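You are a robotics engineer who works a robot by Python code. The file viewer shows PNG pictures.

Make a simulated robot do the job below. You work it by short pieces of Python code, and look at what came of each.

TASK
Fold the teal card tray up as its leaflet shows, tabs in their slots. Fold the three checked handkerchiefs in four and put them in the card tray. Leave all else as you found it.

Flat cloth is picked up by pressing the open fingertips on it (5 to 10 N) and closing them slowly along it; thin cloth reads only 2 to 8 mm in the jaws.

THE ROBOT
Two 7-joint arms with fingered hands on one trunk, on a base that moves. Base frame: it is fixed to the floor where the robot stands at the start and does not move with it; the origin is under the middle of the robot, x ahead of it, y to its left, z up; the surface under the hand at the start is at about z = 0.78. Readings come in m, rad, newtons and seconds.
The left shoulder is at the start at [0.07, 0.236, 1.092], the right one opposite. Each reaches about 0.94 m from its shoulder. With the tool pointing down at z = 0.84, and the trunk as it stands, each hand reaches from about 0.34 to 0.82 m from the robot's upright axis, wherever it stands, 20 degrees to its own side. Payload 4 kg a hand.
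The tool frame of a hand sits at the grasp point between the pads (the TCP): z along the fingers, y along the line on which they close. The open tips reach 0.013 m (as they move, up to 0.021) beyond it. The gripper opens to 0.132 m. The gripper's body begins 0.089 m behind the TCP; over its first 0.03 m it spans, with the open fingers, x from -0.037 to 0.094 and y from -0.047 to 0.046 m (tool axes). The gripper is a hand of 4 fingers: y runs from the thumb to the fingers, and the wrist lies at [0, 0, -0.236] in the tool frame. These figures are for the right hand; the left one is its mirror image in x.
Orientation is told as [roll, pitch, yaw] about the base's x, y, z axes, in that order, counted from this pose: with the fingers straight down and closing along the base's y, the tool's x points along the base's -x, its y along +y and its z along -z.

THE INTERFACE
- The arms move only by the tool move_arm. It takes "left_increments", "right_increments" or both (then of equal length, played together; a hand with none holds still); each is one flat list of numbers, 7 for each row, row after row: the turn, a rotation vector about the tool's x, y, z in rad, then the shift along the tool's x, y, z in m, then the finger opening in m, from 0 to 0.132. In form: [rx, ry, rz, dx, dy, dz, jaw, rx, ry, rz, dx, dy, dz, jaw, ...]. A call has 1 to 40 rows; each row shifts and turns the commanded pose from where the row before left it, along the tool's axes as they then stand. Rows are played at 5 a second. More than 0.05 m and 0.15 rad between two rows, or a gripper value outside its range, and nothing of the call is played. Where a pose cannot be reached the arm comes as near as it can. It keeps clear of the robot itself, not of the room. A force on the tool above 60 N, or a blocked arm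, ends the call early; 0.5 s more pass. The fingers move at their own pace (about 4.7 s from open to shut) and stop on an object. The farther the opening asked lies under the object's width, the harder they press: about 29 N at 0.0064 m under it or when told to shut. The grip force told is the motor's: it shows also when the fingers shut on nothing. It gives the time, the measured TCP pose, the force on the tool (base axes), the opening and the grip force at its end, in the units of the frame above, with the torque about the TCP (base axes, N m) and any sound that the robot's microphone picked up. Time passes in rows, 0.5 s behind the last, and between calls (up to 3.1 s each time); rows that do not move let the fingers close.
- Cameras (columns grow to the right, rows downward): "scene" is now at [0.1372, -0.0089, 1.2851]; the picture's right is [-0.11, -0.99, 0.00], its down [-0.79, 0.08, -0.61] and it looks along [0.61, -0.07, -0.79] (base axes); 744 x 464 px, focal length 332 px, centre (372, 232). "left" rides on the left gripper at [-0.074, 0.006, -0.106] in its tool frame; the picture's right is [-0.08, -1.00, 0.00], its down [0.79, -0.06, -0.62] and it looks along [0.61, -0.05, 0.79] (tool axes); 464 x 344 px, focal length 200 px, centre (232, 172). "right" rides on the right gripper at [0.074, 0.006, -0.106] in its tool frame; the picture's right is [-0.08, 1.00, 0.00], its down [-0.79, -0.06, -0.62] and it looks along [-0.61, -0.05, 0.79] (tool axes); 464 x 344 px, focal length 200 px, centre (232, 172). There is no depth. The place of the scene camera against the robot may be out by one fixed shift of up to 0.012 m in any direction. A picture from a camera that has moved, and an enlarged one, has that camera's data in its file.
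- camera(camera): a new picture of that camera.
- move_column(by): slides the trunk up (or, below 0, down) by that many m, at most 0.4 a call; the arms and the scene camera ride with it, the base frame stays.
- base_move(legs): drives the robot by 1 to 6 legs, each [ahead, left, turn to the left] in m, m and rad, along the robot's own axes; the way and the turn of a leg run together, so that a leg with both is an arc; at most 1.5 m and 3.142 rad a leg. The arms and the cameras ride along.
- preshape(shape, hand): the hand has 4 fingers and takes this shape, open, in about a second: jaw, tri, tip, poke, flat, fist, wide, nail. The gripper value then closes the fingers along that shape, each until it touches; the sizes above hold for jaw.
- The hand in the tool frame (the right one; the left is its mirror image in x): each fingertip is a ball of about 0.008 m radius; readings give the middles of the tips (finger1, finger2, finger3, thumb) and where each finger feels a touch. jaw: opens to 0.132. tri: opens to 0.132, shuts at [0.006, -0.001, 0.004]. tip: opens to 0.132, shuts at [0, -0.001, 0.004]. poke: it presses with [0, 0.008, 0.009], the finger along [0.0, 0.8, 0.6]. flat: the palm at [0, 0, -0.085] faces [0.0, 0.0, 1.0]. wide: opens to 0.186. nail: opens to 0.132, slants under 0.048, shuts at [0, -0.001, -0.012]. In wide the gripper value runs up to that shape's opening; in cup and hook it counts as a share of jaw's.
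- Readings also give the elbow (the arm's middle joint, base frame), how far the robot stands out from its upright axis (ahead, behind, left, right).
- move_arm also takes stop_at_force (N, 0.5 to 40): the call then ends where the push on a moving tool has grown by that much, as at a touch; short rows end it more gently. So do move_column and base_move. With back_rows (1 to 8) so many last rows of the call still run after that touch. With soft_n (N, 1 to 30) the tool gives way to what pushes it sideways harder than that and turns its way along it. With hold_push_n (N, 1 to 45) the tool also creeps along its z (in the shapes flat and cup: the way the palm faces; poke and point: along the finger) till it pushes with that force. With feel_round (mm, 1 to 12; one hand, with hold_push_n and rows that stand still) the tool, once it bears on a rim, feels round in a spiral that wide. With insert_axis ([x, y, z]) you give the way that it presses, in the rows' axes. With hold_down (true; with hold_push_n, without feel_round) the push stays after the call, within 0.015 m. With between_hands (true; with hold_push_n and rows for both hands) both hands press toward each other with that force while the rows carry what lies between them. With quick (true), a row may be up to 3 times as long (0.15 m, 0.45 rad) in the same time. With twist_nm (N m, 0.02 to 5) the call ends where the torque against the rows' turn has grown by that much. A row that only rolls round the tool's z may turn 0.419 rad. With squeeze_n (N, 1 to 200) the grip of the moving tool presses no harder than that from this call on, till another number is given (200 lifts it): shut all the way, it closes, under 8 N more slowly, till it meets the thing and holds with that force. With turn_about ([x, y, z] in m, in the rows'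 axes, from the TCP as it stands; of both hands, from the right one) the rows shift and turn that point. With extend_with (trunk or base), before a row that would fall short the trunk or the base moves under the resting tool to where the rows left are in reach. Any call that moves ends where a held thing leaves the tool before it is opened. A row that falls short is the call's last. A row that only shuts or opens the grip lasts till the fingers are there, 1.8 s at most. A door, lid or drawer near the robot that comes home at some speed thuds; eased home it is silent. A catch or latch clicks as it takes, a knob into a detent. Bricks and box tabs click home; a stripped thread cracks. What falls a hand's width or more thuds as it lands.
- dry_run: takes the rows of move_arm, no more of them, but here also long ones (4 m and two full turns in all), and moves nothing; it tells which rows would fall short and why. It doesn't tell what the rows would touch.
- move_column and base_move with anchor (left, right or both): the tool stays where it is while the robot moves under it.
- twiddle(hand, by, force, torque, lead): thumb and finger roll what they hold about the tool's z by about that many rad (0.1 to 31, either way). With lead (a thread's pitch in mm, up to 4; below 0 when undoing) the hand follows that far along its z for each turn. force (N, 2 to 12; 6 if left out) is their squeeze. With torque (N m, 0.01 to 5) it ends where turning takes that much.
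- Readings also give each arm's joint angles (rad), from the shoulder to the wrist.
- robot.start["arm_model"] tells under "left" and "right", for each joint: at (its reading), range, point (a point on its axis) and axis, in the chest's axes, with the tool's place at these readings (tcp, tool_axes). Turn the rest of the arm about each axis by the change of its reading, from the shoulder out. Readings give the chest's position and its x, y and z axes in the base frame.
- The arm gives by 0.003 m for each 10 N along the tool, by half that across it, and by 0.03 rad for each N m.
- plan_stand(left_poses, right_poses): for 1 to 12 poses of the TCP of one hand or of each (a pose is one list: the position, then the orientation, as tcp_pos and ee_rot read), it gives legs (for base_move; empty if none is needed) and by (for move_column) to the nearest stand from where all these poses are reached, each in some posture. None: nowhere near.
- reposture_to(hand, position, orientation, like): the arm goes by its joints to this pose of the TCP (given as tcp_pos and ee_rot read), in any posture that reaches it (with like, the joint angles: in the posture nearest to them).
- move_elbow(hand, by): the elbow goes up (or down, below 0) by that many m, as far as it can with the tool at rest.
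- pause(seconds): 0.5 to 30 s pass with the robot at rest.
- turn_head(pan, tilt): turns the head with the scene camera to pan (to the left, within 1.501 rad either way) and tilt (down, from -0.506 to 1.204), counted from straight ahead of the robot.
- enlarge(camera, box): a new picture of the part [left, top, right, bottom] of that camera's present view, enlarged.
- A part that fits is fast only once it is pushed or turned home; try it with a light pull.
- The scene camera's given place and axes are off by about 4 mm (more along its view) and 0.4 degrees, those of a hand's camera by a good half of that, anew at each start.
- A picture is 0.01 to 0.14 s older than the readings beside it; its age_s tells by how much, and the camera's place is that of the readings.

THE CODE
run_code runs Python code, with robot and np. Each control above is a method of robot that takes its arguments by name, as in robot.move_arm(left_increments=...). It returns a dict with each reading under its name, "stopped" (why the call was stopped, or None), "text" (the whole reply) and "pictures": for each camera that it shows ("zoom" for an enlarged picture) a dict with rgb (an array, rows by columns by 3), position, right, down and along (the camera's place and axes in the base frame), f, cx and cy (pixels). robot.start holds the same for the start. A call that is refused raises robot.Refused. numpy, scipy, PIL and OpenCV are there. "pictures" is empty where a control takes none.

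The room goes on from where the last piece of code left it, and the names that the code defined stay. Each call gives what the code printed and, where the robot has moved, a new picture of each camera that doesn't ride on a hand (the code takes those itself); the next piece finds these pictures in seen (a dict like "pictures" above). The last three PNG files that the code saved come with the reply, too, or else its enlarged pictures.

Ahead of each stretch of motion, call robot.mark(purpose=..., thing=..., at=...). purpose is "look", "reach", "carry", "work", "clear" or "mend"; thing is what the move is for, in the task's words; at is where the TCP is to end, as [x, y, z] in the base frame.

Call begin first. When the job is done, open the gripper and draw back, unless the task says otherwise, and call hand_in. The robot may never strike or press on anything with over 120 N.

Request:
begin()

```text
The code runs in /workdir/runs/start0.
time: 0.0
left_tcp_pos: [0.521, 0.2063, 0.9775]
left_ee_rot: [0.002, -0.001, 0.0]
left_force: [0.0, 0.0, 0.0]
left_torque: [0.0, 0.0, 0.0]
left_finger_gap: 0.1319
left_finger_force: 0.1
left_shape: jaw
left_fingertips: [[-0.0231, 0.0739, 0.0049], [0.0, 0.074, 0.0054], [0.0228, 0.0736, 0.0049], [-0.0006, -0.076, 0.0042]]
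left_joint angles: [2.459, 0.524, -2.248, 1.789, -1.258, 0.684, -2.03]
left_elbow: [0.283, 0.388, 1.3218]
right_tcp_pos: [0.5111, -0.2276, 1.0049]
right_ee_rot: [0.004, -0.007, 0.005]
right_force: [0.0, 0.0, 0.0]
right_torque: [0.0, 0.0, 0.0]
right_finger_gap: 0.1319
right_finger_force: 0.0
right_shape: jaw
right_fingertips: [[0.0236, 0.0742, 0.005], [-0.0003, 0.0737, 0.0055], [-0.0229, 0.0732, 0.0058], [-0.0006, -0.074, 0.0033]]
right_joint angles: [2.538, 0.56, -2.274, 1.794, -1.304, 0.73, 1.042]
right_elbow: [0.2611, -0.4001, 1.333]
trunk travel left (down, up): [-0.571, 0.369]
robot x, y, heading: [0.0006, 0.001, 0.0]
stands out: [0.62, 0.29, 0.47, 0.48]
chest position: [0.0037, -0.0002, 1.0914]
chest axes: [[1.0, 0.0, -0.0034], [0.0, 1.0, 0.0001], [0.0034, -0.0001, 1.0]]
head pan, tilt: [-0.106, 0.908]
at 0 s; pictures: scene
```

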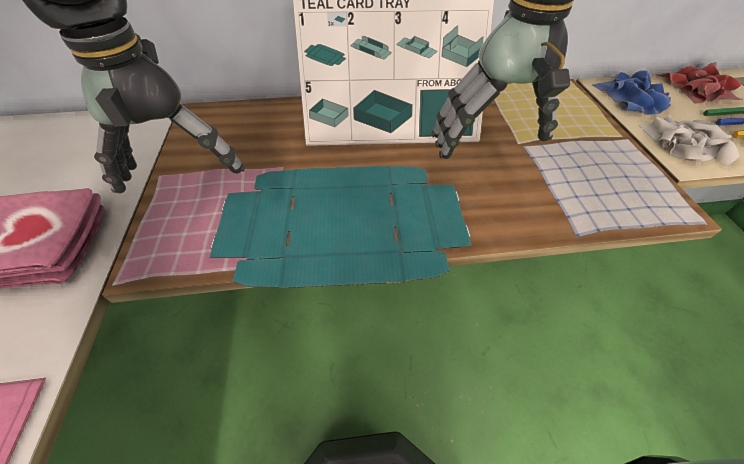

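```python
from PIL import Image
import json
print(robot.start.keys())
print(robot.start['arm_model'])
print(robot.start['pictures']['scene'].keys())
for k,v in robot.start['pictures']['scene'].items():
    if k!='rgb': print(k,v)
r=robot.enlarge(camera='scene',box=[285,0,505,150])
Image.fromarray(r['pictures']['zoom']['rgb']).save('leaf.png')
print(r['text'])
r=robot.enlarge(camera='scene',box=[195,150,485,300])
Image.fromarray(r['pictures']['zoom']['rgb']).save('blank.png')
print(r['text'])
```

```text
dict_keys(['stopped', 'text', 'time', 'left_tcp_pos', 'left_ee_rot', 'left_force', 'left_torque', 'left_finger_gap', 'left_finger_force', 'left_shape', 'left_fingertips', 'left_joint angles', 'left_elbow', 'right_tcp_pos', 'right_ee_rot', 'right_force', 'right_torque', 'right_finger_gap', 'right_finger_force', 'right_shape', 'right_fingertips', 'right_joint angles', 'right_elbow', 'trunk travel left (down, up)', 'robot x, y, heading', 'stands out', 'chest position', 'chest axes', 'head pan, tilt', 'pictures', 'arm_model'])
{'left': {'at': [2.46004, 0.52377, -2.24833, 1.78826, -1.25891, 0.68469, -2.02982], 'range': [[-1.15192, 2.96706], [-0.40143, 2.56563], [-2.56563, 2.56563], [0.03491, 2.51327], [-1.46608, 1.46608], [-2.00713, 2.00713], [-3.00197, 3.00197]], 'point': [[0.0663, 0.1623, 0.0005], [0.0663, 0.2356, 0.0005], [0.1229, 0.2877, 0.0708], [0.278, 0.3881, 0.2319], [0.4672, 0.1841, 0.1866], [0.5122, 0.2062, 0.1262], [0.5127, 0.2063, 0.0712]], 'axis': [[0.0, -1.0, 0.0001], [-0.7787, 0.0, 0.6274], [-0.5433, -0.5002, -0.6743], [0.41, 0.5428, -0.733], [-0.6886, -0.3428, -0.639], [-0.4435, 0.8963, -0.0029], [-0.0089, -0.0012, 1.0]], 'slides': [False, False, False, False, False, False, False], 'tcp': [0.5143, 0.2065, -0.1101], 'tool_axes': [[-1.0, -0.0005, -0.0089], [-0.0005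, 1.0, 0.0012], [0.0089, 0.0012, -1.0]]}, 'right': {'at': [2.53771, 0.5606, -2.27451, 1.7949, -1.30411, 0.7299, 1.04231], 'range': [[-1.15192, 2.96706], [-0.40143, 2.56563], [-2.56563, 2.56563], [0.03491, 2.51327], [-1.46608, 1.46608], [-2.00713, 2.00713], [-3.00197, 3.00197]], 'point': [[0.0663, -0.1622, 0.0005], [0.0663, -0.2354, 0.0005], [0.1161, -0.2908, 0.0733], [0.2564, -0.3998, 0.2423], [0.455, -0.2021, 0.2114], [0.5011, -0.2281, 0.1535], [0.5019, -0.228, 0.0985]], 'axis': [[0.0, -1.0, 0.0001], [0.8251, 0.0, -0.565], [0.4785, -0.5316, 0.6988], [-0.4347, 0.5481, 0.7146], [0.6361, -0.3748, 0.6744], [0.5004, 0.8658, 0.0092], [0.0135, 0.0028, -0.9999]], 'slides': [False, False, False, False, False, False, False], 'tcp': [0.5043, -0.2275, -0.0828], 'tool_axes': [[-0.9999, -0.0044, -0.0135], [-0.0045, 1.0, 0.0027], [0.0135, 0.0028, -0.9999]]}}
dict_keys(['position', 'right', 'down', 'along', 'f', 'cx', 'cy', 'age_s', 'rgb'])
position [ 0.1372 -0.0089  1.2851]
right [-1.065e-01 -9.943e-01  3.000e-04]
down [-0.7855  0.0839 -0.6132]
along [ 0.6097 -0.0655 -0.7899]
f 331.9
cx 372.0
cy 232.0
age_s 0.076
3.09 times; it has an f, cx and cy of its own
2.57 times; it has an f, cx and cy of its own
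at 0 s; pictures: leaf.png, blank.png
```

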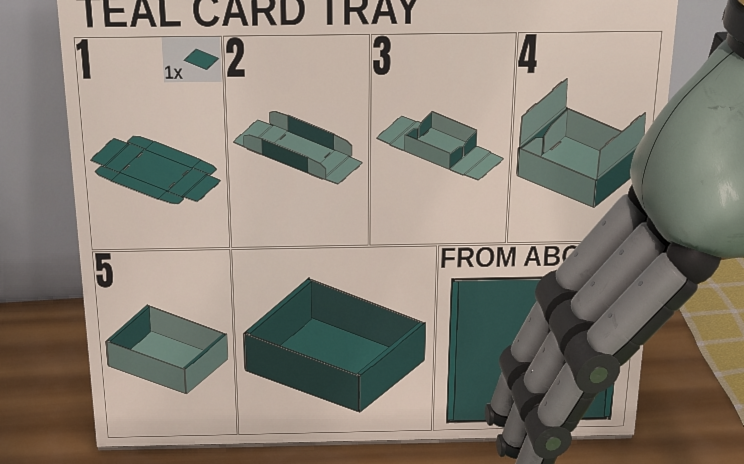

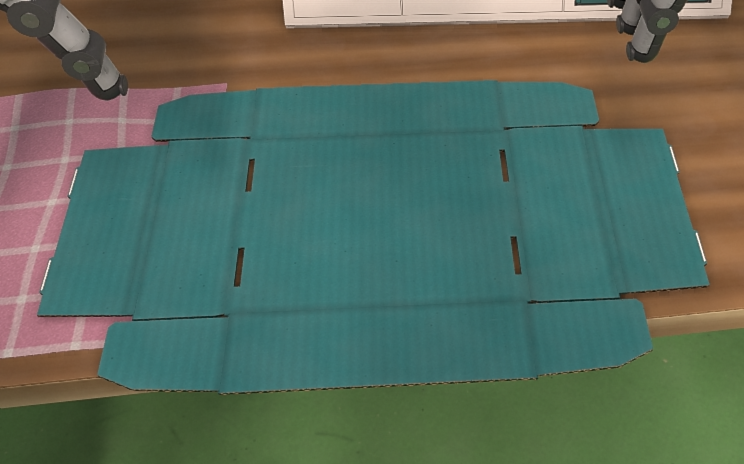

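```python
def zoom(box,name,cam='scene'):
    r=robot.enlarge(camera=cam,box=box)
    p=r['pictures']['zoom']
    Image.fromarray(p['rgb']).save(name)
    return p
zoom([298,20,398,82],'a.png')
zoom([390,18,490,80],'b.png')
zoom([300,78,420,148],'c.png')
```

```text
at 0 s; pictures: a.png, b.png, c.png
```

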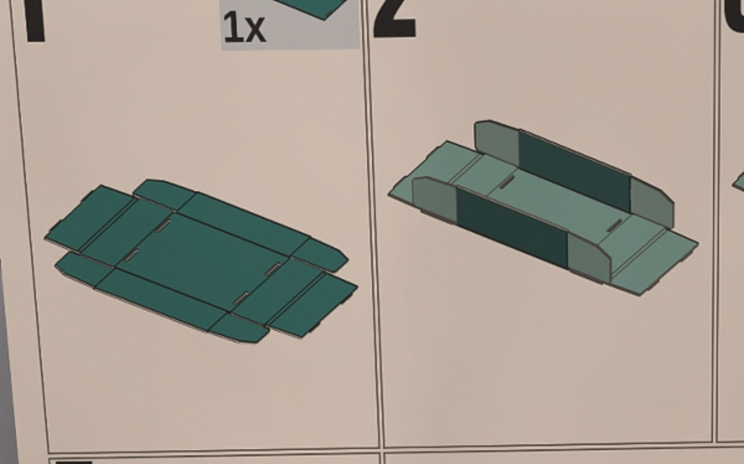

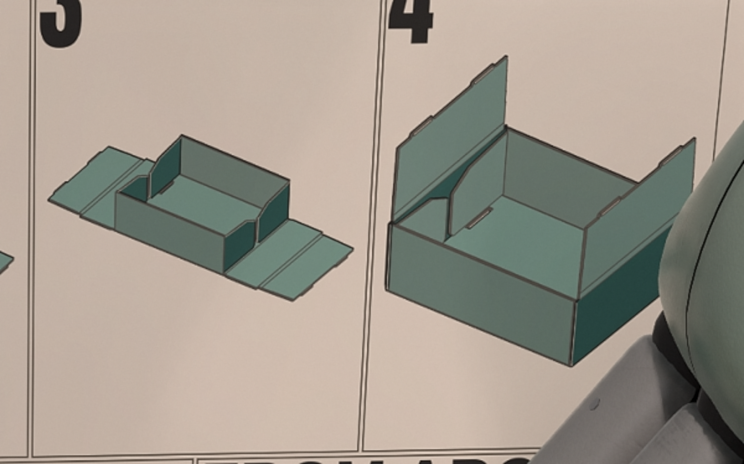

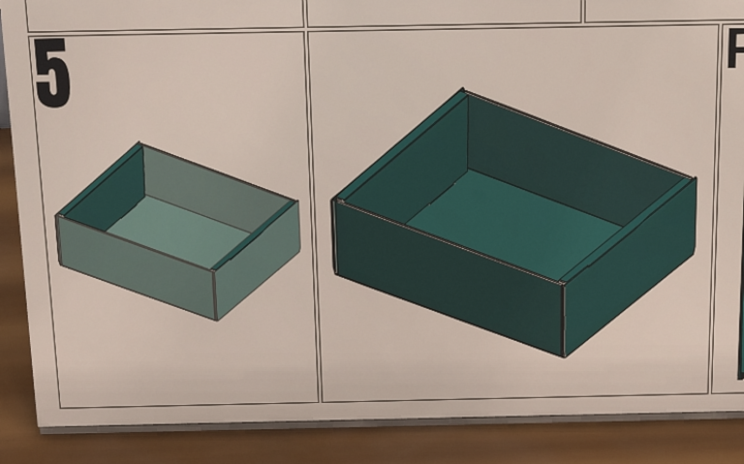

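```python
for c in ['left','right']:
    r=robot.camera(camera=c)
    p=r['pictures'][c]
    Image.fromarray(p['rgb']).resize((928,688),Image.LANCZOS).save(c+'.png')
    print({k:v for k,v in p.items() if k!='rgb'})
zoom([480,50,744,250],'c.png')
```

```text
{'position': array([0.5945, 0.2104, 1.0834]), 'right': array([ 0.0777, -0.997 , -0.0031]), 'down': array([-0.7868, -0.0633,  0.6141]), 'along': array([-0.6124, -0.0453, -0.7892]), 'f': 200.4, 'cx': 232.0, 'cy': 172.0, 'age_s': 0.075}
{'position': array([ 0.4364, -0.2229,  1.111 ]), 'right': array([0.0733, 0.9973, 0.0055]), 'down': array([ 0.7804, -0.0608,  0.6224]), 'along': array([ 0.621 , -0.0413, -0.7827]), 'f': 200.4, 'cx': 232.0, 'cy': 172.0, 'age_s': 0.086}
at 0 s; pictures: left.png, right.png, c.png
```

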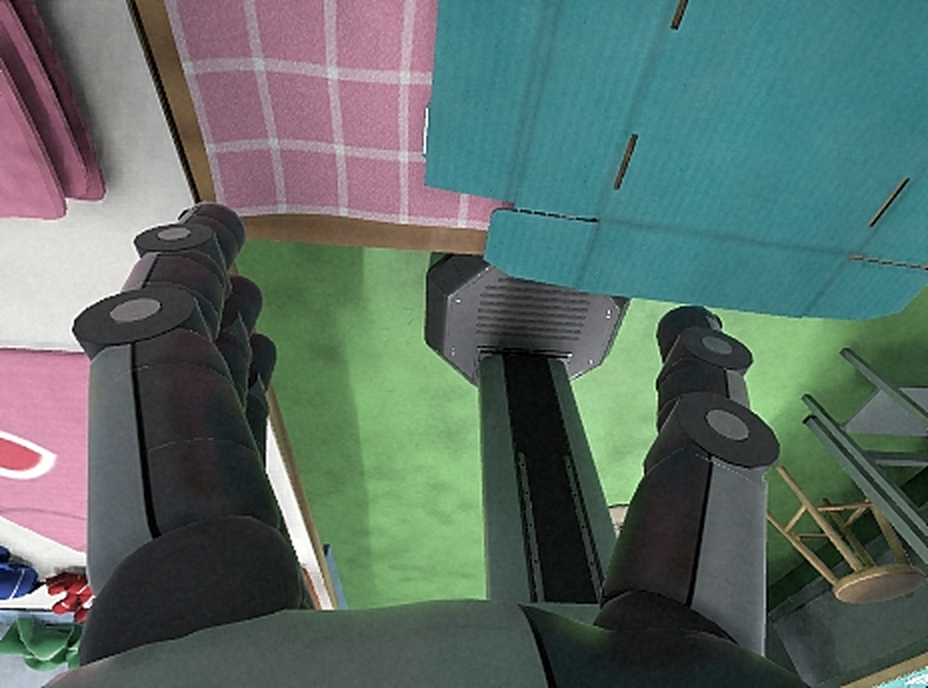

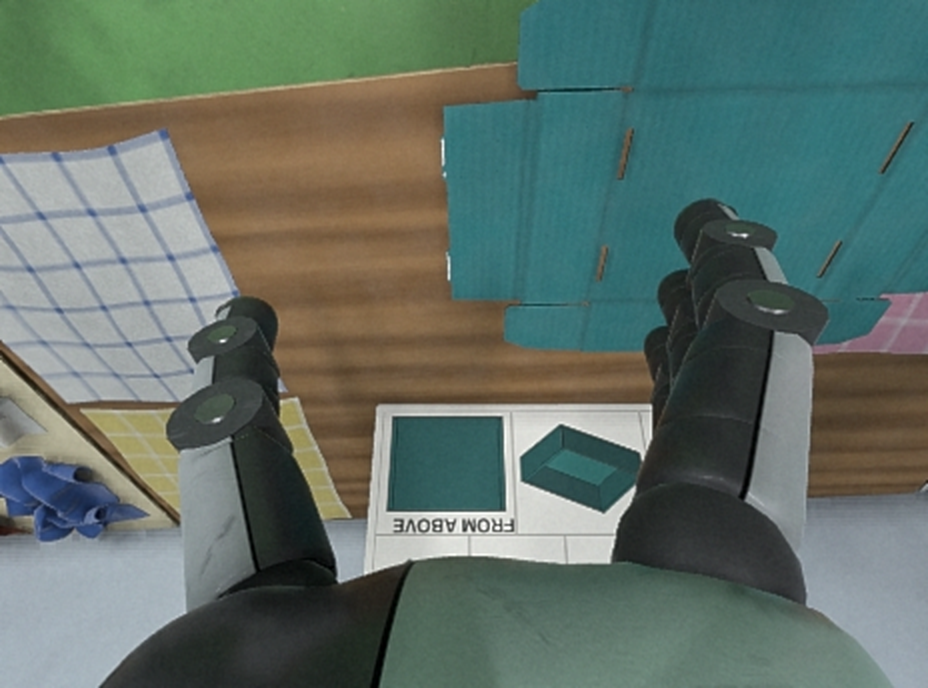

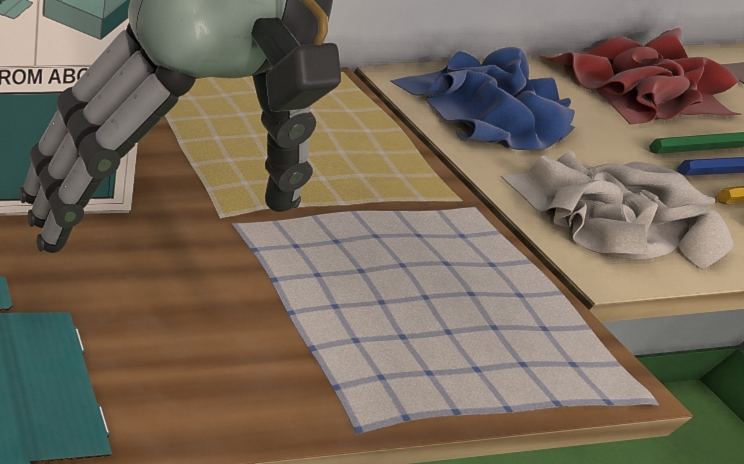

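```python
def ray(p,u,v):
    d=np.array(p['along'])+np.array(p['right'])*(u-p['cx'])/p['f']+np.array(p['down'])*(v-p['cy'])/p['f']
    return np.array(p['position']),d/np.linalg.norm(d)
def bp(p,u,v,z=0.78):
    o,d=ray(p,u,v); return o+d*(z-o[2])/d[2]
def proj(p,X):
    X=np.array(X)-np.array(p['position'])
    a=X@np.array(p['along'])
    return np.array([p['cx']+p['f']*(X@np.array(p['right']))/a,p['cy']+p['f']*(X@np.array(p['down']))/a])
def tri(obs):
    A=np.zeros((3,3));b=np.zeros(3)
    for p,u,v in obs:
        o,d=ray(p,u,v);M=np.eye(3)-np.outer(d,d);A+=M;b+=M@o
    X=np.linalg.solve(A,b)
    res=[np.linalg.norm(np.cross(X-ray(p,u,v)[0],ray(p,u,v)[1])) for p,u,v in obs]
    return X,res
np.set_printoptions(precision=4,suppress=True)
zL=zoom([200,160,330,295],'a.png')
zR=zoom([370,155,490,290],'b.png')
for z in (zL,zR): print({k:v for k,v in z.items() if k!='rgb'},z['rgb'].shape)
P0=robot.start['pictures']['scene']
for n,uv in dict(tFL=(104,297),tFR=(720,231),tBL=(181,104),tBR=(577,80),leafL=(305,144),leafR=(481,141),pinkFL=(113,284),pinkBL=(159,176),pinkBR=(283,168),whFL=(576,234),whFR=(706,224),whBL=(527,146),whBR=(629,140),yFL=(521,143),yFR=(621,137)).items():
    print(n,bp(P0,*uv))
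```

```text
{'position': array([ 0.1372, -0.0089,  1.2851]), 'right': array([-0.1065, -0.9943,  0.0003]), 'down': array([-0.7855,  0.0839, -0.6132]), 'along': array([ 0.6097, -0.0655, -0.7899]), 'f': 1140.8, 'cx': 739.8, 'cy': 247.5, 'age_s': 0.076} (464, 744, 3)
{'position': array([ 0.1372, -0.0089,  1.2851]), 'right': array([-0.1065, -0.9943,  0.0003]), 'down': array([-0.7855,  0.0839, -0.6132]), 'along': array([ 0.6097, -0.0655, -0.7899]), 'f': 1140.8, 'cx': 172.7, 'cy': 264.7, 'age_s': 0.076} (464, 744, 3)
tFL [0.4379 0.4094 0.78  ]
tFR [ 0.4581 -0.7195  0.78  ]
tBL [1.0258 0.4239 0.78  ]
tBR [ 1.0341 -0.7216  0.78  ]
leafL [0.8131 0.0821 0.78  ]
leafR [ 0.7791 -0.3461  0.78  ]
pinkFL [0.4619 0.4035 0.78  ]
pinkBL [0.7335 0.4019 0.78  ]
pinkBR [0.731  0.1302 0.78  ]
whFL [ 0.4807 -0.4393  0.78  ]
whFR [ 0.4771 -0.7052  0.78  ]
whBL [ 0.7485 -0.4505  0.78  ]
whBR [ 0.7444 -0.7088  0.78  ]
yFL [ 0.7612 -0.4405  0.78  ]
yFR [ 0.7578 -0.696   0.78  ]
at 0 s; pictures: a.png, b.png
```

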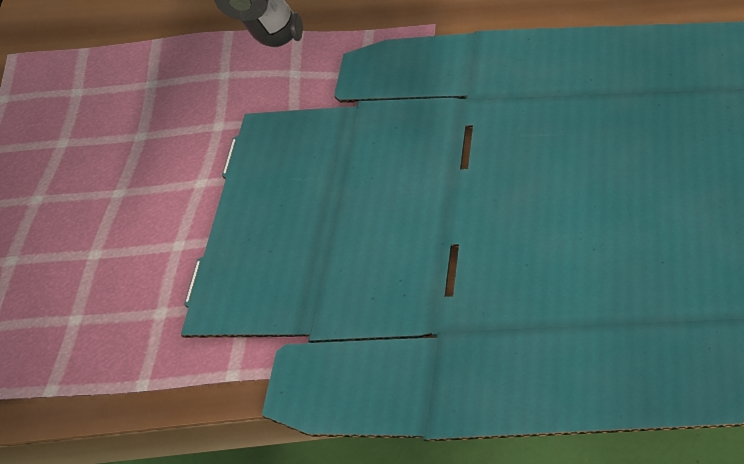

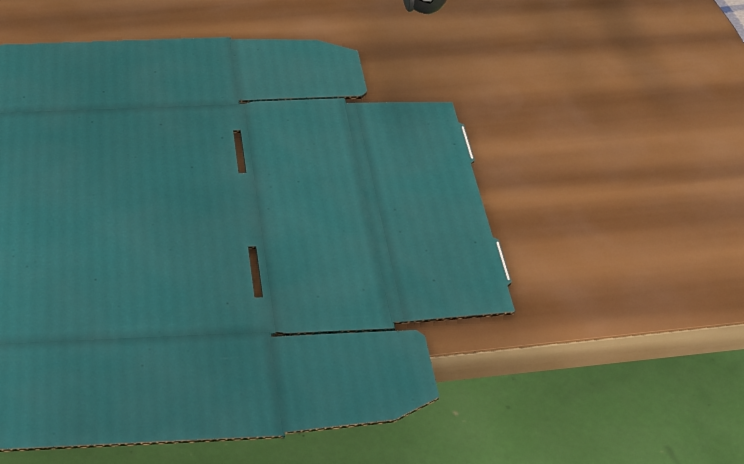

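```python
import cv2
def rect(p,x0,x1,y0,y1,z=0.78,s=2000,grid=0.05):
    H=int((x1-x0)*s);W=int((y1-y0)*s)
    xs=x1-np.arange(H)/s; ys=y1-np.arange(W)/s
    X=np.stack(np.broadcast_arrays(xs[:,None],ys[None,:],z),-1)-np.array(p['position'])
    a=X@np.array(p['along'])
    u=p['cx']+p['f']*(X@np.array(p['right']))/a; v=p['cy']+p['f']*(X@np.array(p['down']))/a
    im=cv2.remap(np.ascontiguousarray(p['rgb']),(u-0.5).astype(np.float32),(v-0.5).astype(np.float32),cv2.INTER_CUBIC)
    if grid:
        for x in np.arange(np.ceil(x0/grid),np.floor(x1/grid)+1)*grid:
            r=int(round((x1-x)*s)); cv2.line(im,(0,r),(14,r),(255,255,0),1); cv2.putText(im,'%.2f'%x,(16,r+4),0,0.4,(255,255,0),1)
            for y in np.arange(np.ceil(y0/grid),np.floor(y1/grid)+1)*grid:
                c=int(round((y1-y)*s)); cv2.drawMarker(im,(c,r),(255,255,0),cv2.MARKER_CROSS,5,1)
        for y in np.arange(np.ceil(y0/grid),np.floor(y1/grid)+1)*grid:
            c=int(round((y1-y)*s)); cv2.line(im,(c,0),(c,14),(255,255,0),1); cv2.putText(im,'%.2f'%y,(c-16,26),0,0.4,(255,255,0),1)
    return im
zB=zoom([195,150,485,300],'z.png')
Image.fromarray(rect(zB,0.40,0.76,-0.28,0.30,z=0.783,s=2000)).save('a.png')
ptsL=dict(inFL=(182,335),inBL=(245,114),ridgeF=(309,336),outF=(310,342),outB=(356,102),baseFL=(437,335),baseBL=(467,97),wallFL=(424,440),wallBL=(474,32),earFtip=(262,415),earFtip2=(276,350),earBtip=(335,97),earBtip2=(343,55),s1a=(469,125),s1b=(464,168),s2a=(455,245),s2b=(449,296),t1a=(235,139),t1b=(224,177),t2a=(198,260),t2b=(186,305))
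ptsR=dict(inFR=(514,312),inBR=(453,102),ridgeF=(394,322),outF=(395,329),outB=(346,98),baseFR=(272,334),baseBR=(240,102),wallFR=(285,436),wallBR=(229,38),earFtip=(438,398),earFtip2=(428,340),earBtip=(366,92),earBtip2=(358,51),s1a=(237,130),s1b=(242,172),s2a=(252,247),s2b=(259,297),t1a=(463,126),t1b=(472,158),t2a=(498,242),t2b=(509,281))
for n,uv in ptsL.items(): print('L',n,bp(zL,*uv,0.783))
for n,uv in ptsR.items(): print('R',n,bp(zR,*uv,0.783))
```

```text
L inFL [0.498  0.2473 0.783 ]
L inBL [0.66   0.2399 0.783 ]
L ridgeF [0.4903 0.1808 0.783 ]
L outF [0.4864 0.1798 0.783 ]
L outB [0.6632 0.1733 0.783 ]
L baseFL [0.4838 0.114  0.783 ]
L baseBL [0.6603 0.1052 0.783 ]
L wallFL [0.4219 0.1169 0.783 ]
L wallBL [0.7203 0.1031 0.783 ]
L earFtip [0.4447 0.1984 0.783 ]
L earFtip2 [0.4832 0.1968 0.783 ]
L earBtip [0.669  0.1867 0.783 ]
L earBtip2 [0.7071 0.1858 0.783 ]
L s1a [0.636  0.1031 0.783 ]
L s1b [0.601  0.1047 0.783 ]
L s2a [0.5434 0.1073 0.783 ]
L s2b [0.5085 0.1089 0.783 ]
L t1a [0.6392 0.2426 0.783 ]
L t1b [0.6088 0.244  0.783 ]
L t2a [0.5479 0.248  0.783 ]
L t2b [0.5175 0.2488 0.783 ]
R inFR [ 0.473  -0.2303  0.783 ]
R inBR [ 0.6344 -0.2389  0.783 ]
R ridgeF [ 0.4735 -0.1644  0.783 ]
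R outF [ 0.4689 -0.1639  0.783 ]
R outB [ 0.6451 -0.173   0.783 ]
R baseFR [ 0.4727 -0.0981  0.783 ]
R baseBR [ 0.6486 -0.1062  0.783 ]
R wallFR [ 0.4112 -0.0947  0.783 ]
R wallBR [ 0.7088 -0.1075  0.783 ]
R earFtip [ 0.4246 -0.1761  0.783 ]
R earFtip2 [ 0.4601 -0.1797  0.783 ]
R earBtip [ 0.6491 -0.1866  0.783 ]
R earBtip2 [ 0.6873 -0.1895  0.783 ]
R s1a [ 0.6246 -0.1009  0.783 ]
R s1b [ 0.5898 -0.0989  0.783 ]
R s2a [ 0.5326 -0.0964  0.783 ]
R s2b [ 0.4976 -0.0949  0.783 ]
R t1a [ 0.6132 -0.2397  0.783 ]
R t1b [ 0.5864 -0.238   0.783 ]
R t2a [ 0.5214 -0.2353  0.783 ]
R t2b [ 0.4938 -0.2336  0.783 ]
at 0 s; pictures: z.png, a.png
```

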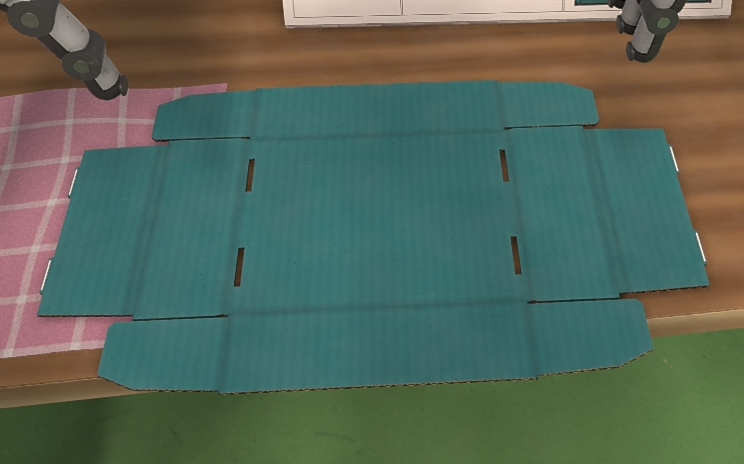

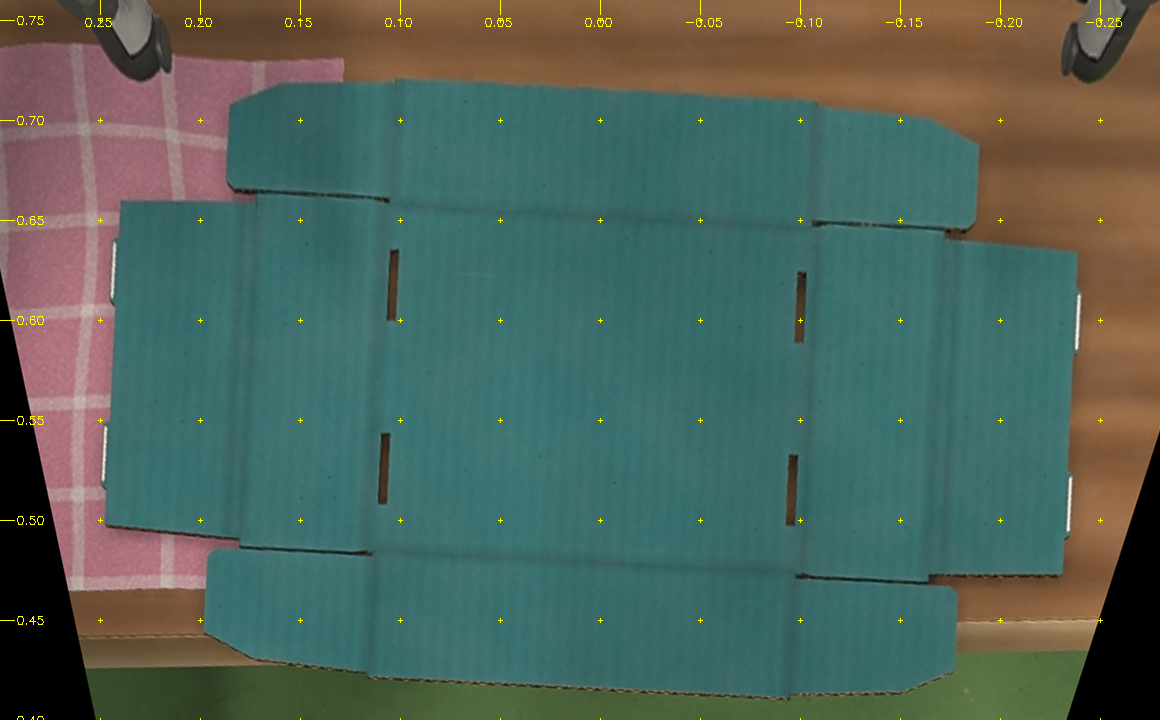

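```python
hR1=zoom([205,0,345,100],'a.png','right')
hR2=zoom([205,95,345,195],'b.png','right')
hL1=zoom([195,50,345,160],'c.png','left')
for z in (hR1,hR2,hL1): print({k:v for k,v in z.items() if k!='rgb'},z['rgb'].shape)
```

```text
{'position': array([ 0.4364, -0.2229,  1.111 ]), 'right': array([0.0733, 0.9973, 0.0055]), 'down': array([ 0.7804, -0.0608,  0.6224]), 'along': array([ 0.621 , -0.0413, -0.7827]), 'f': 664.0, 'cx': 89.5, 'cy': 570.1, 'age_s': 0.086} (344, 464, 3)
{'position': array([ 0.4364, -0.2229,  1.111 ]), 'right': array([0.0733, 0.9973, 0.0055]), 'down': array([ 0.7804, -0.0608,  0.6224]), 'along': array([ 0.621 , -0.0413, -0.7827]), 'f': 664.0, 'cx': 89.5, 'cy': 261.5, 'age_s': 0.086} (344, 464, 3)
{'position': array([0.5945, 0.2104, 1.0834]), 'right': array([ 0.0777, -0.997 , -0.0031]), 'down': array([-0.7868, -0.0633,  0.6141]), 'along': array([-0.6124, -0.0453, -0.7892]), 'f': 619.8, 'cx': 114.5, 'cy': 379.3, 'age_s': 0.075} (344, 464, 3)
at 0 s; pictures: a.png, b.png, c.png
```

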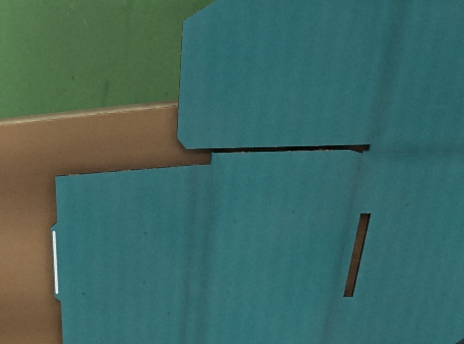

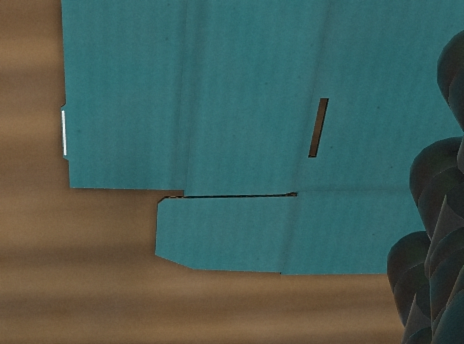

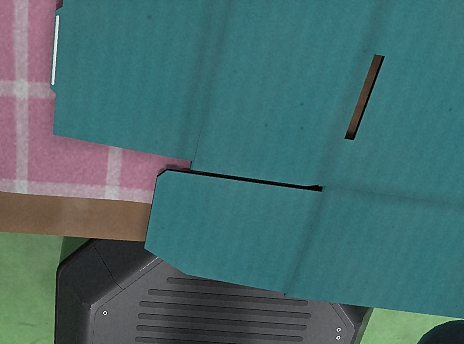

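```python
T=dict(
 inFR=[(zR,514,312),(hR1,56,176)],
 ridgeFR=[(zR,394,322),(hR1,212,164)],
 baseFR=[(zR,272,334),(hR1,369,148)],
 s2a=[(zR,252,247),(hR1,349,296)],
 s2b=[(zR,259,297),(hR1,365,214)],
 earFtip=[(zR,438,398),(hR1,184,20)],
 inBR=[(zR,453,102),(hR2,70,187)],
 outBR=[(zR,346,98),(hR2,184,196)],
 baseBR=[(zR,240,102),(hR2,297,194)],
 wallBR=[(zR,229,38),(hR2,281,275)],
 earBtip2=[(zR,358,51),(hR2,156,255)],
 s1a=[(zR,237,130),(hR2,313,157)],
 s1b=[(zR,242,172),(hR2,324,98)],
 inFL=[(zL,182,335),(hL1,53,133)],
 ridgeFL=[(zL,309,336),(hL1,191,161)],
 baseFL=[(zL,437,335),(hL1,322,188)],
 wallFL=[(zL,424,440),(hL1,285,294)],
 earFL=[(zL,262,415),(hL1,145,248)],
 Ls2a=[(zL,455,245),(hL1,379,55)],
 Ls2b=[(zL,449,296),(hL1,350,139)],
)
for n,o in T.items():
    X,res=tri(o); print(n,X,np.round(res,4))
```

```text
inFR [ 0.4832 -0.2385  0.7667] [0.0012 0.0012]
ridgeFR [ 0.4831 -0.1694  0.7679] [0.0005 0.0005]
baseFR [ 0.4821 -0.101   0.7683] [0.0005 0.0005]
s2a [ 0.5449 -0.0991  0.7673] [0. 0.]
s2b [ 0.5084 -0.0978  0.7675] [0.0003 0.0003]
earFtip [ 0.433  -0.1821  0.7673] [0.001 0.001]
inBR [ 0.6541 -0.2486  0.7625] [0.0006 0.0006]
outBR [ 0.6644 -0.1791  0.7641] [0.0001 0.0001]
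baseBR [ 0.6677 -0.1097  0.7647] [0.0003 0.0003]
wallBR [ 0.7352 -0.1117  0.7609] [0.0008 0.0008]
earBtip2 [ 0.7108 -0.1969  0.762 ] [0.0004 0.0004]
s1a [ 0.6412 -0.1039  0.7662] [0.0003 0.0003]
s1b [ 0.6048 -0.1022  0.7658] [0.0004 0.0004]
inFL [0.5012 0.2405 0.7813] [0.0077 0.0077]
ridgeFL [0.4937 0.1738 0.7831] [0.0078 0.0078]
baseFL [0.4866 0.1075 0.7851] [0.0073 0.0073]
wallFL [0.4255 0.1104 0.7833] [0.0075 0.0075]
earFL [0.4469 0.1908 0.7837] [0.0076 0.0076]
Ls2a [0.546  0.1006 0.7867] [0.0077 0.0077]
Ls2b [0.5108 0.102  0.7867] [0.0076 0.0076]
at 0 s; pictures: none, as the robot has not moved
```

```python
from scipy.spatial.transform import Rotation as Rot
R0=np.diag([-1.,1,-1])
def Rof(rpy): return Rot.from_euler('xyz',rpy).as_matrix()@R0
def rpyof(R): return Rot.from_matrix(R@R0.T).as_euler('xyz')
for n,o in T.items():
    a=bp(*o[0],0.783);b=bp(*o[1],0.783);print(n,a,b,b-a)
S=robot.start
def tips(r,h): 
    R=Rof(r[h+'_ee_rot']);return np.array(r[h+'_tcp_pos'])+np.array(r[h+'_fingertips'])@R.T
from PIL import ImageDraw
def draw(p,pts,name,rad=0.008,col=(255,0,0)):
    im=Image.fromarray(p['rgb']);d=ImageDraw.Draw(im)
    for X in pts:
        u,v=proj(p,X);a=(np.array(X)-p['position'])@p['along'];rr=p['f']*rad/a
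        d.ellipse([u-rr,v-rr,u+rr,v+rr],outline=col)
    im.save(name)
fl=zoom([85,110,255,205],'a.png');fr=zoom([420,95,570,175],'b.png')
draw(fl,tips(S,'left'),'a.png');draw(fr,tips(S,'right'),'b.png')
```

```text
inFR [ 0.473  -0.2303  0.783 ] [ 0.4803 -0.2387  0.783 ] [ 0.0072 -0.0084  0.    ]
ridgeFR [ 0.4735 -0.1644  0.783 ] [ 0.4808 -0.1721  0.783 ] [ 0.0073 -0.0077  0.    ]
baseFR [ 0.4727 -0.0981  0.783 ] [ 0.4798 -0.1066  0.783 ] [ 0.0071 -0.0085  0.    ]
s2a [ 0.5326 -0.0964  0.783 ] [ 0.5399 -0.1048  0.783 ] [ 0.0074 -0.0084  0.    ]
s2b [ 0.4976 -0.0949  0.783 ] [ 0.505  -0.1036  0.783 ] [ 0.0074 -0.0087  0.    ]
earFtip [ 0.4246 -0.1761  0.783 ] [ 0.4326 -0.1847  0.783 ] [ 0.008  -0.0086  0.    ]
inBR [ 0.6344 -0.2389  0.783 ] [ 0.6408 -0.2474  0.783 ] [ 0.0063 -0.0085  0.    ]
outBR [ 0.6451 -0.173   0.783 ] [ 0.652  -0.1814  0.783 ] [ 0.007  -0.0085  0.    ]
baseBR [ 0.6486 -0.1062  0.783 ] [ 0.6557 -0.1155  0.783 ] [ 0.0071 -0.0093  0.    ]
wallBR [ 0.7088 -0.1075  0.783 ] [ 0.7173 -0.1183  0.783 ] [ 0.0084 -0.0107  0.    ]
earBtip2 [ 0.6873 -0.1895  0.783 ] [ 0.6947 -0.1983  0.783 ] [ 0.0074 -0.0088  0.    ]
s1a [ 0.6246 -0.1009  0.783 ] [ 0.6315 -0.1095  0.783 ] [ 0.007  -0.0086  0.    ]
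s1b [ 0.5898 -0.0989  0.783 ] [ 0.5961 -0.1085  0.783 ] [ 0.0063 -0.0095 -0.    ]
inFL [0.498  0.2473 0.783 ] [0.5051 0.2333 0.783 ] [ 0.0071 -0.014   0.    ]
ridgeFL [0.4903 0.1808 0.783 ] [0.4972 0.1668 0.783 ] [ 0.007 -0.014  0.   ]
baseFL [0.4838 0.114  0.783 ] [0.4892 0.1002 0.783 ] [ 0.0054 -0.0138  0.    ]
wallFL [0.4219 0.1169 0.783 ] [0.4287 0.1036 0.783 ] [ 0.0068 -0.0133  0.    ]
earFL [0.4447 0.1984 0.783 ] [0.4501 0.184  0.783 ] [ 0.0054 -0.0144  0.    ]
Ls2a [0.5434 0.1073 0.783 ] [0.5492 0.0922 0.783 ] [ 0.0058 -0.0152  0.    ]
Ls2b [0.5085 0.1089 0.783 ] [0.5133 0.0937 0.783 ] [ 0.0049 -0.0153  0.    ]
at 0 s; pictures: a.png, b.png
```

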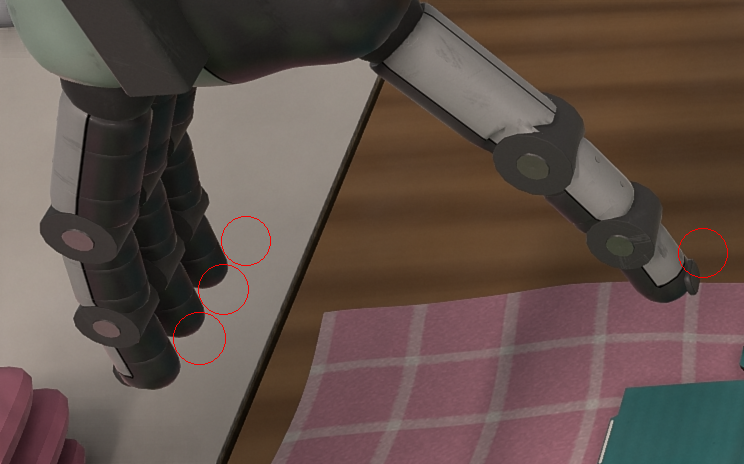

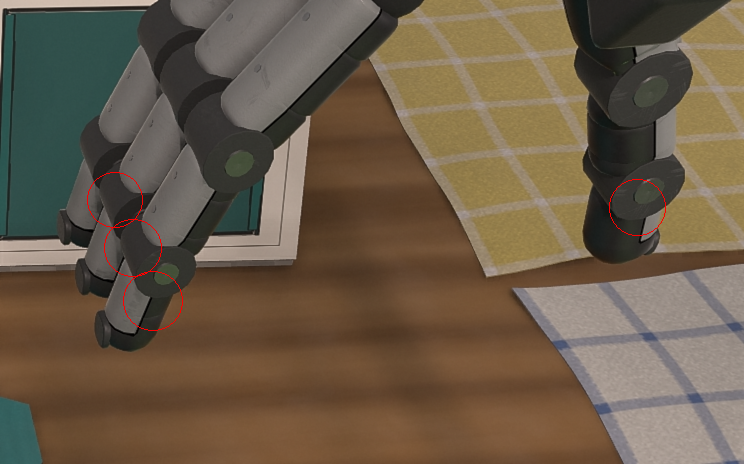

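```python
from scipy.optimize import least_squares
hl=robot.camera(camera='left')['pictures']['left'];hr=robot.camera(camera='right')['pictures']['right']
def big(p,k=2):
    q=dict(p);q['rgb']=np.array(Image.fromarray(p['rgb']).resize((p['rgb'].shape[1]*k,p['rgb'].shape[0]*k),Image.LANCZOS));q['f']=p['f']*k;q['cx']=p['cx']*k;q['cy']=p['cy']*k;return q
draw(big(hl),tips(S,'left'),'a.png');draw(big(hr),tips(S,'right'),'b.png')
tl=tips(S,'left');tr=tips(S,'right');print(tl,tr)
obsF=[('left',tl[2],fl,152,364),('left',tl[1],fl,180,313),('left',tl[0],fl,202,264),('left',tl[3],fl,666,278),
('right',tr[0],fr,127,323),('right',tr[1],fr,105,269),('right',tr[2],fr,88,221),('right',tr[3],fr,613,234)]
for h,X,p,u,v in obsF:
    o,d=ray(p,u,v);w=X-o;print(h,proj(p,X),w-(w@d)*d)
```

```text
[[0.5441 0.2802 0.9728]
 [0.521  0.2803 0.9722]
 [0.4982 0.2799 0.9727]
 [0.5216 0.1303 0.9731]] [[ 0.4872 -0.1535  1.    ]
 [ 0.5111 -0.1539  0.9997]
 [ 0.5337 -0.1543  0.9996]
 [ 0.5121 -0.3016  1.0013]]
left [199.7755 338.1661] [ 0.0097 -0.011   0.0004]
left [223.459  289.6799] [ 0.009  -0.0106  0.0006]
left [245.9339 240.9996] [ 0.0092 -0.0113  0.0008]
left [703.3482 253.1632] [ 0.0073 -0.0118  0.003 ]
right [152.948  300.7202] [ 0.0019 -0.0067  0.0055]
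right [132.674  247.7952] [ 0.0015 -0.0074  0.0054]
right [114.8615 200.2674] [ 0.0014 -0.0074  0.0055]
right [637.5419 207.2034] [ 0.0019 -0.005   0.0074]
at 0 s; pictures: a.png, b.png
```

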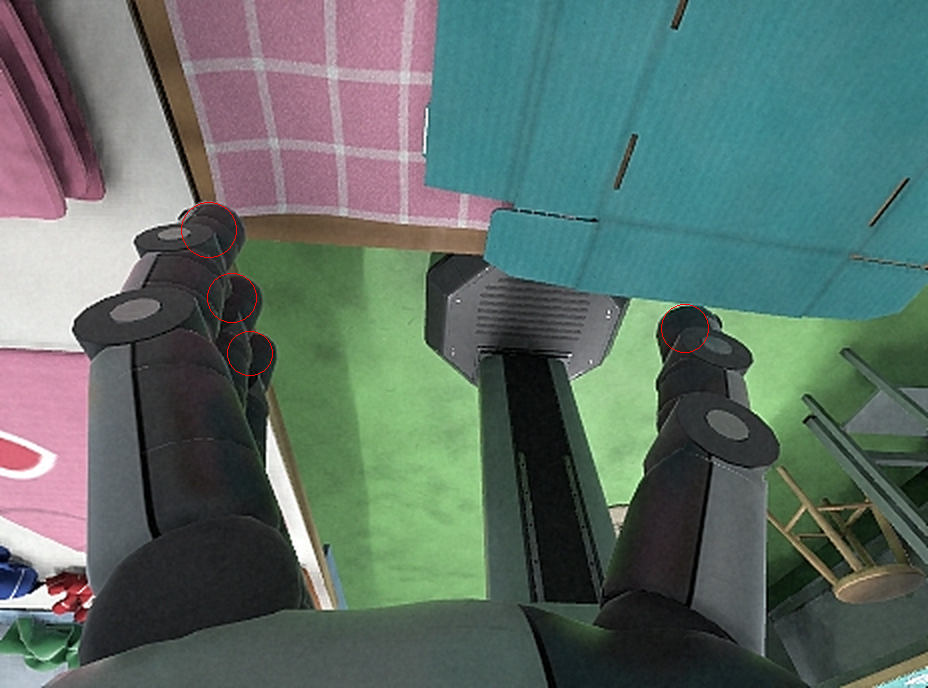

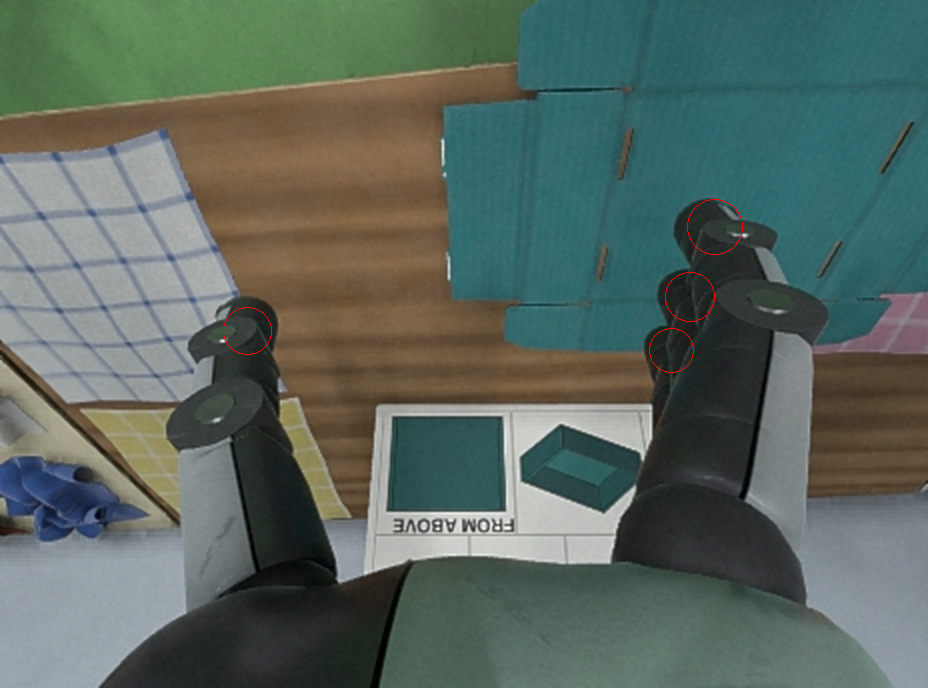

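```python
def corr(p,dp,dr):
    q=dict(p);R=Rot.from_rotvec(dr).as_matrix()
    q['position']=np.array(p['position'])+dp
    for k in('right','down','along'): q[k]=R@np.array(p[k])
    return q
names=list(T)
def resid(x):
    sp,sr,lp,lr,rp,rr,lo,ro=x[:24].reshape(8,3);X=x[24:].reshape(-1,3);out=[]
    for n,Xi in zip(names,X):
        for (p,u,v) in T[n]:
            if p is zL or p is zR: q=corr(p,sp,sr)
            elif p is hL1: q=corr(p,lp+lo,lr)
            else: q=corr(p,rp+ro,rr)
            out+=list((proj(q,Xi)-[u,v])/2.0)
        if n.startswith('base') or 's' in n[:2]: out.append((Xi[2]-0.783)/0.002)
    for h,Xt,p,u,v in obsF:
        out+=list((proj(corr(p,sp,sr),Xt+(lo if h=='left' else ro))-[u,v])/5)
    out+=list(sp/0.008)+list(sr/0.005)+list(lp/0.001)+list(lr/0.003)+list(rp/0.001)+list(rr/0.003)+list(lo/0.0025)+list(ro/0.0025)
    return np.array(out)
x0=np.r_[np.zeros(24),np.concatenate([bp(*T[n][0],0.783) for n in names])]
so=least_squares(resid,x0)
print(so.cost,so.x[:24].reshape(8,3))
for n,X in zip(names,so.x[24:].reshape(-1,3)): print(n,X)
SP,SR=so.x[:3],so.x[3:6]
```

```text
4.922001299217266 [[ 0.0075 -0.0084  0.0003]
 [-0.003   0.0009 -0.0022]
 [ 0.0002  0.0005  0.    ]
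 [ 0.0015 -0.0004  0.0002]
 [-0.     -0.0006  0.0003]
 [-0.0013 -0.0006 -0.0001]
 [-0.0003  0.0017 -0.0023]
 [-0.0005 -0.0009 -0.0008]]
inFR [ 0.4797 -0.2407  0.7837]
ridgeFR [ 0.4801 -0.1746  0.7841]
baseFR [ 0.4795 -0.1088  0.7832]
s2a [ 0.5394 -0.1071  0.7832]
s2b [ 0.5046 -0.1058  0.783 ]
earFtip [ 0.4322 -0.1868  0.7823]
inBR [ 0.6387 -0.2491  0.7856]
outBR [ 0.6504 -0.1836  0.7846]
baseBR [ 0.6553 -0.1174  0.7829]
wallBR [ 0.7192 -0.1194  0.7799]
earBtip2 [ 0.6932 -0.2003  0.7841]
s1a [ 0.6309 -0.1117  0.7833]
s1b [ 0.596  -0.1102  0.783 ]
inFL [0.5055 0.2361 0.7824]
ridgeFL [0.4978 0.1699 0.7824]
baseFL [0.4903 0.1035 0.7832]
wallFL [0.4296 0.1067 0.7819]
earFL [0.4515 0.1871 0.7836]
Ls2a [0.5498 0.0961 0.7835]
Ls2b [0.5145 0.0978 0.7839]
at 0 s; pictures: none, as the robot has not moved
```

```python
def sc(p): return corr(p,SP,SR)
lz=zoom([285,0,505,150],'a.png')
hz=zoom([175,190,335,295],'b.png','right')
print({k:v for k,v in hz.items() if k!='rgb'})
q=sc(P0)
for n,uv in dict(tFL=(104,297),tFR=(720,231),tBL=(181,104),tBR=(577,80),leafL=(305,144),leafR=(481,141),pinkFL=(113,284),pinkBL=(159,176),pinkBR=(283,168),whFL=(576,234),whFR=(706,224),whBL=(527,146),whBR=(629,140),yFL=(521,143),yFR=(621,137)).items():
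    print(n,bp(q,*uv))
print(bp(sc(zL),100,434),bp(sc(zR),600,339), bp(hR1,50,117), bp(hL1,100,238))
# leaflet: foot line and left edge
A=bp(sc(lz),97,447);B=bp(sc(lz),633,436);print(A,B)
e=(B-A)/np.linalg.norm(B-A);n=np.cross([0,0,1],e);print(n)
for lean in range(0,35,5):
    up=np.cos(np.radians(lean))*np.array([0,0,1])+np.sin(np.radians(lean))*n
    N=np.cross(e,up);o,d=ray(sc(lz),57,0);X=o+d*((A-o)@N)/(d@N);print(lean,X,(X-A)@e)
```

```text
{'position': array([ 0.4364, -0.2229,  1.111 ]), 'right': array([0.0733, 0.9973, 0.0055]), 'down': array([ 0.7804, -0.0608,  0.6224]), 'along': array([ 0.621 , -0.0413, -0.7827]), 'f': 581.0, 'cx': 165.3, 'cy': -32.4, 'age_s': 0.086}
tFL [0.4451 0.3978 0.78  ]
tFR [ 0.4649 -0.7333  0.78  ]
tBL [1.0307 0.4105 0.78  ]
tBR [ 1.0426 -0.7359  0.78  ]
leafL [0.8195 0.0706 0.78  ]
leafR [ 0.7864 -0.358   0.78  ]
pinkFL [0.4691 0.3919 0.78  ]
pinkBL [0.7397 0.3895 0.78  ]
pinkBR [0.7376 0.1188 0.78  ]
whFL [ 0.4876 -0.4512  0.78  ]
whFR [ 0.484  -0.7188  0.78  ]
whBL [ 0.7559 -0.4628  0.78  ]
whBR [ 0.7522 -0.7227  0.78  ]
yFL [ 0.7686 -0.4527  0.78  ]
yFR [ 0.7656 -0.7098  0.78  ]
[0.4513 0.2671 0.78  ] [ 0.4599 -0.2832  0.78  ] [ 0.4595 -0.2391  0.78  ] [0.4525 0.2079 0.78  ]
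[0.8174 0.0679 0.78  ] [ 0.7871 -0.354   0.78  ]
[ 0.9974 -0.0716  0.    ]
0 [0.8156 0.0441 1.0799] 0.023862227497016594
5 [0.8414 0.0465 1.072 ] 0.019663370326659168
10 [0.8663 0.0487 1.0644] 0.015620169322888289
15 [0.8905 0.051  1.0569] 0.01166513407145141
20 [0.9147 0.0532 1.0495] 0.007736368843421231
25 [0.939  0.0554 1.0421] 0.0037736088193889355
30 [0.9639 0.0577 1.0345] -0.0002855244548068276
at 0 s; pictures: a.png, b.png
```

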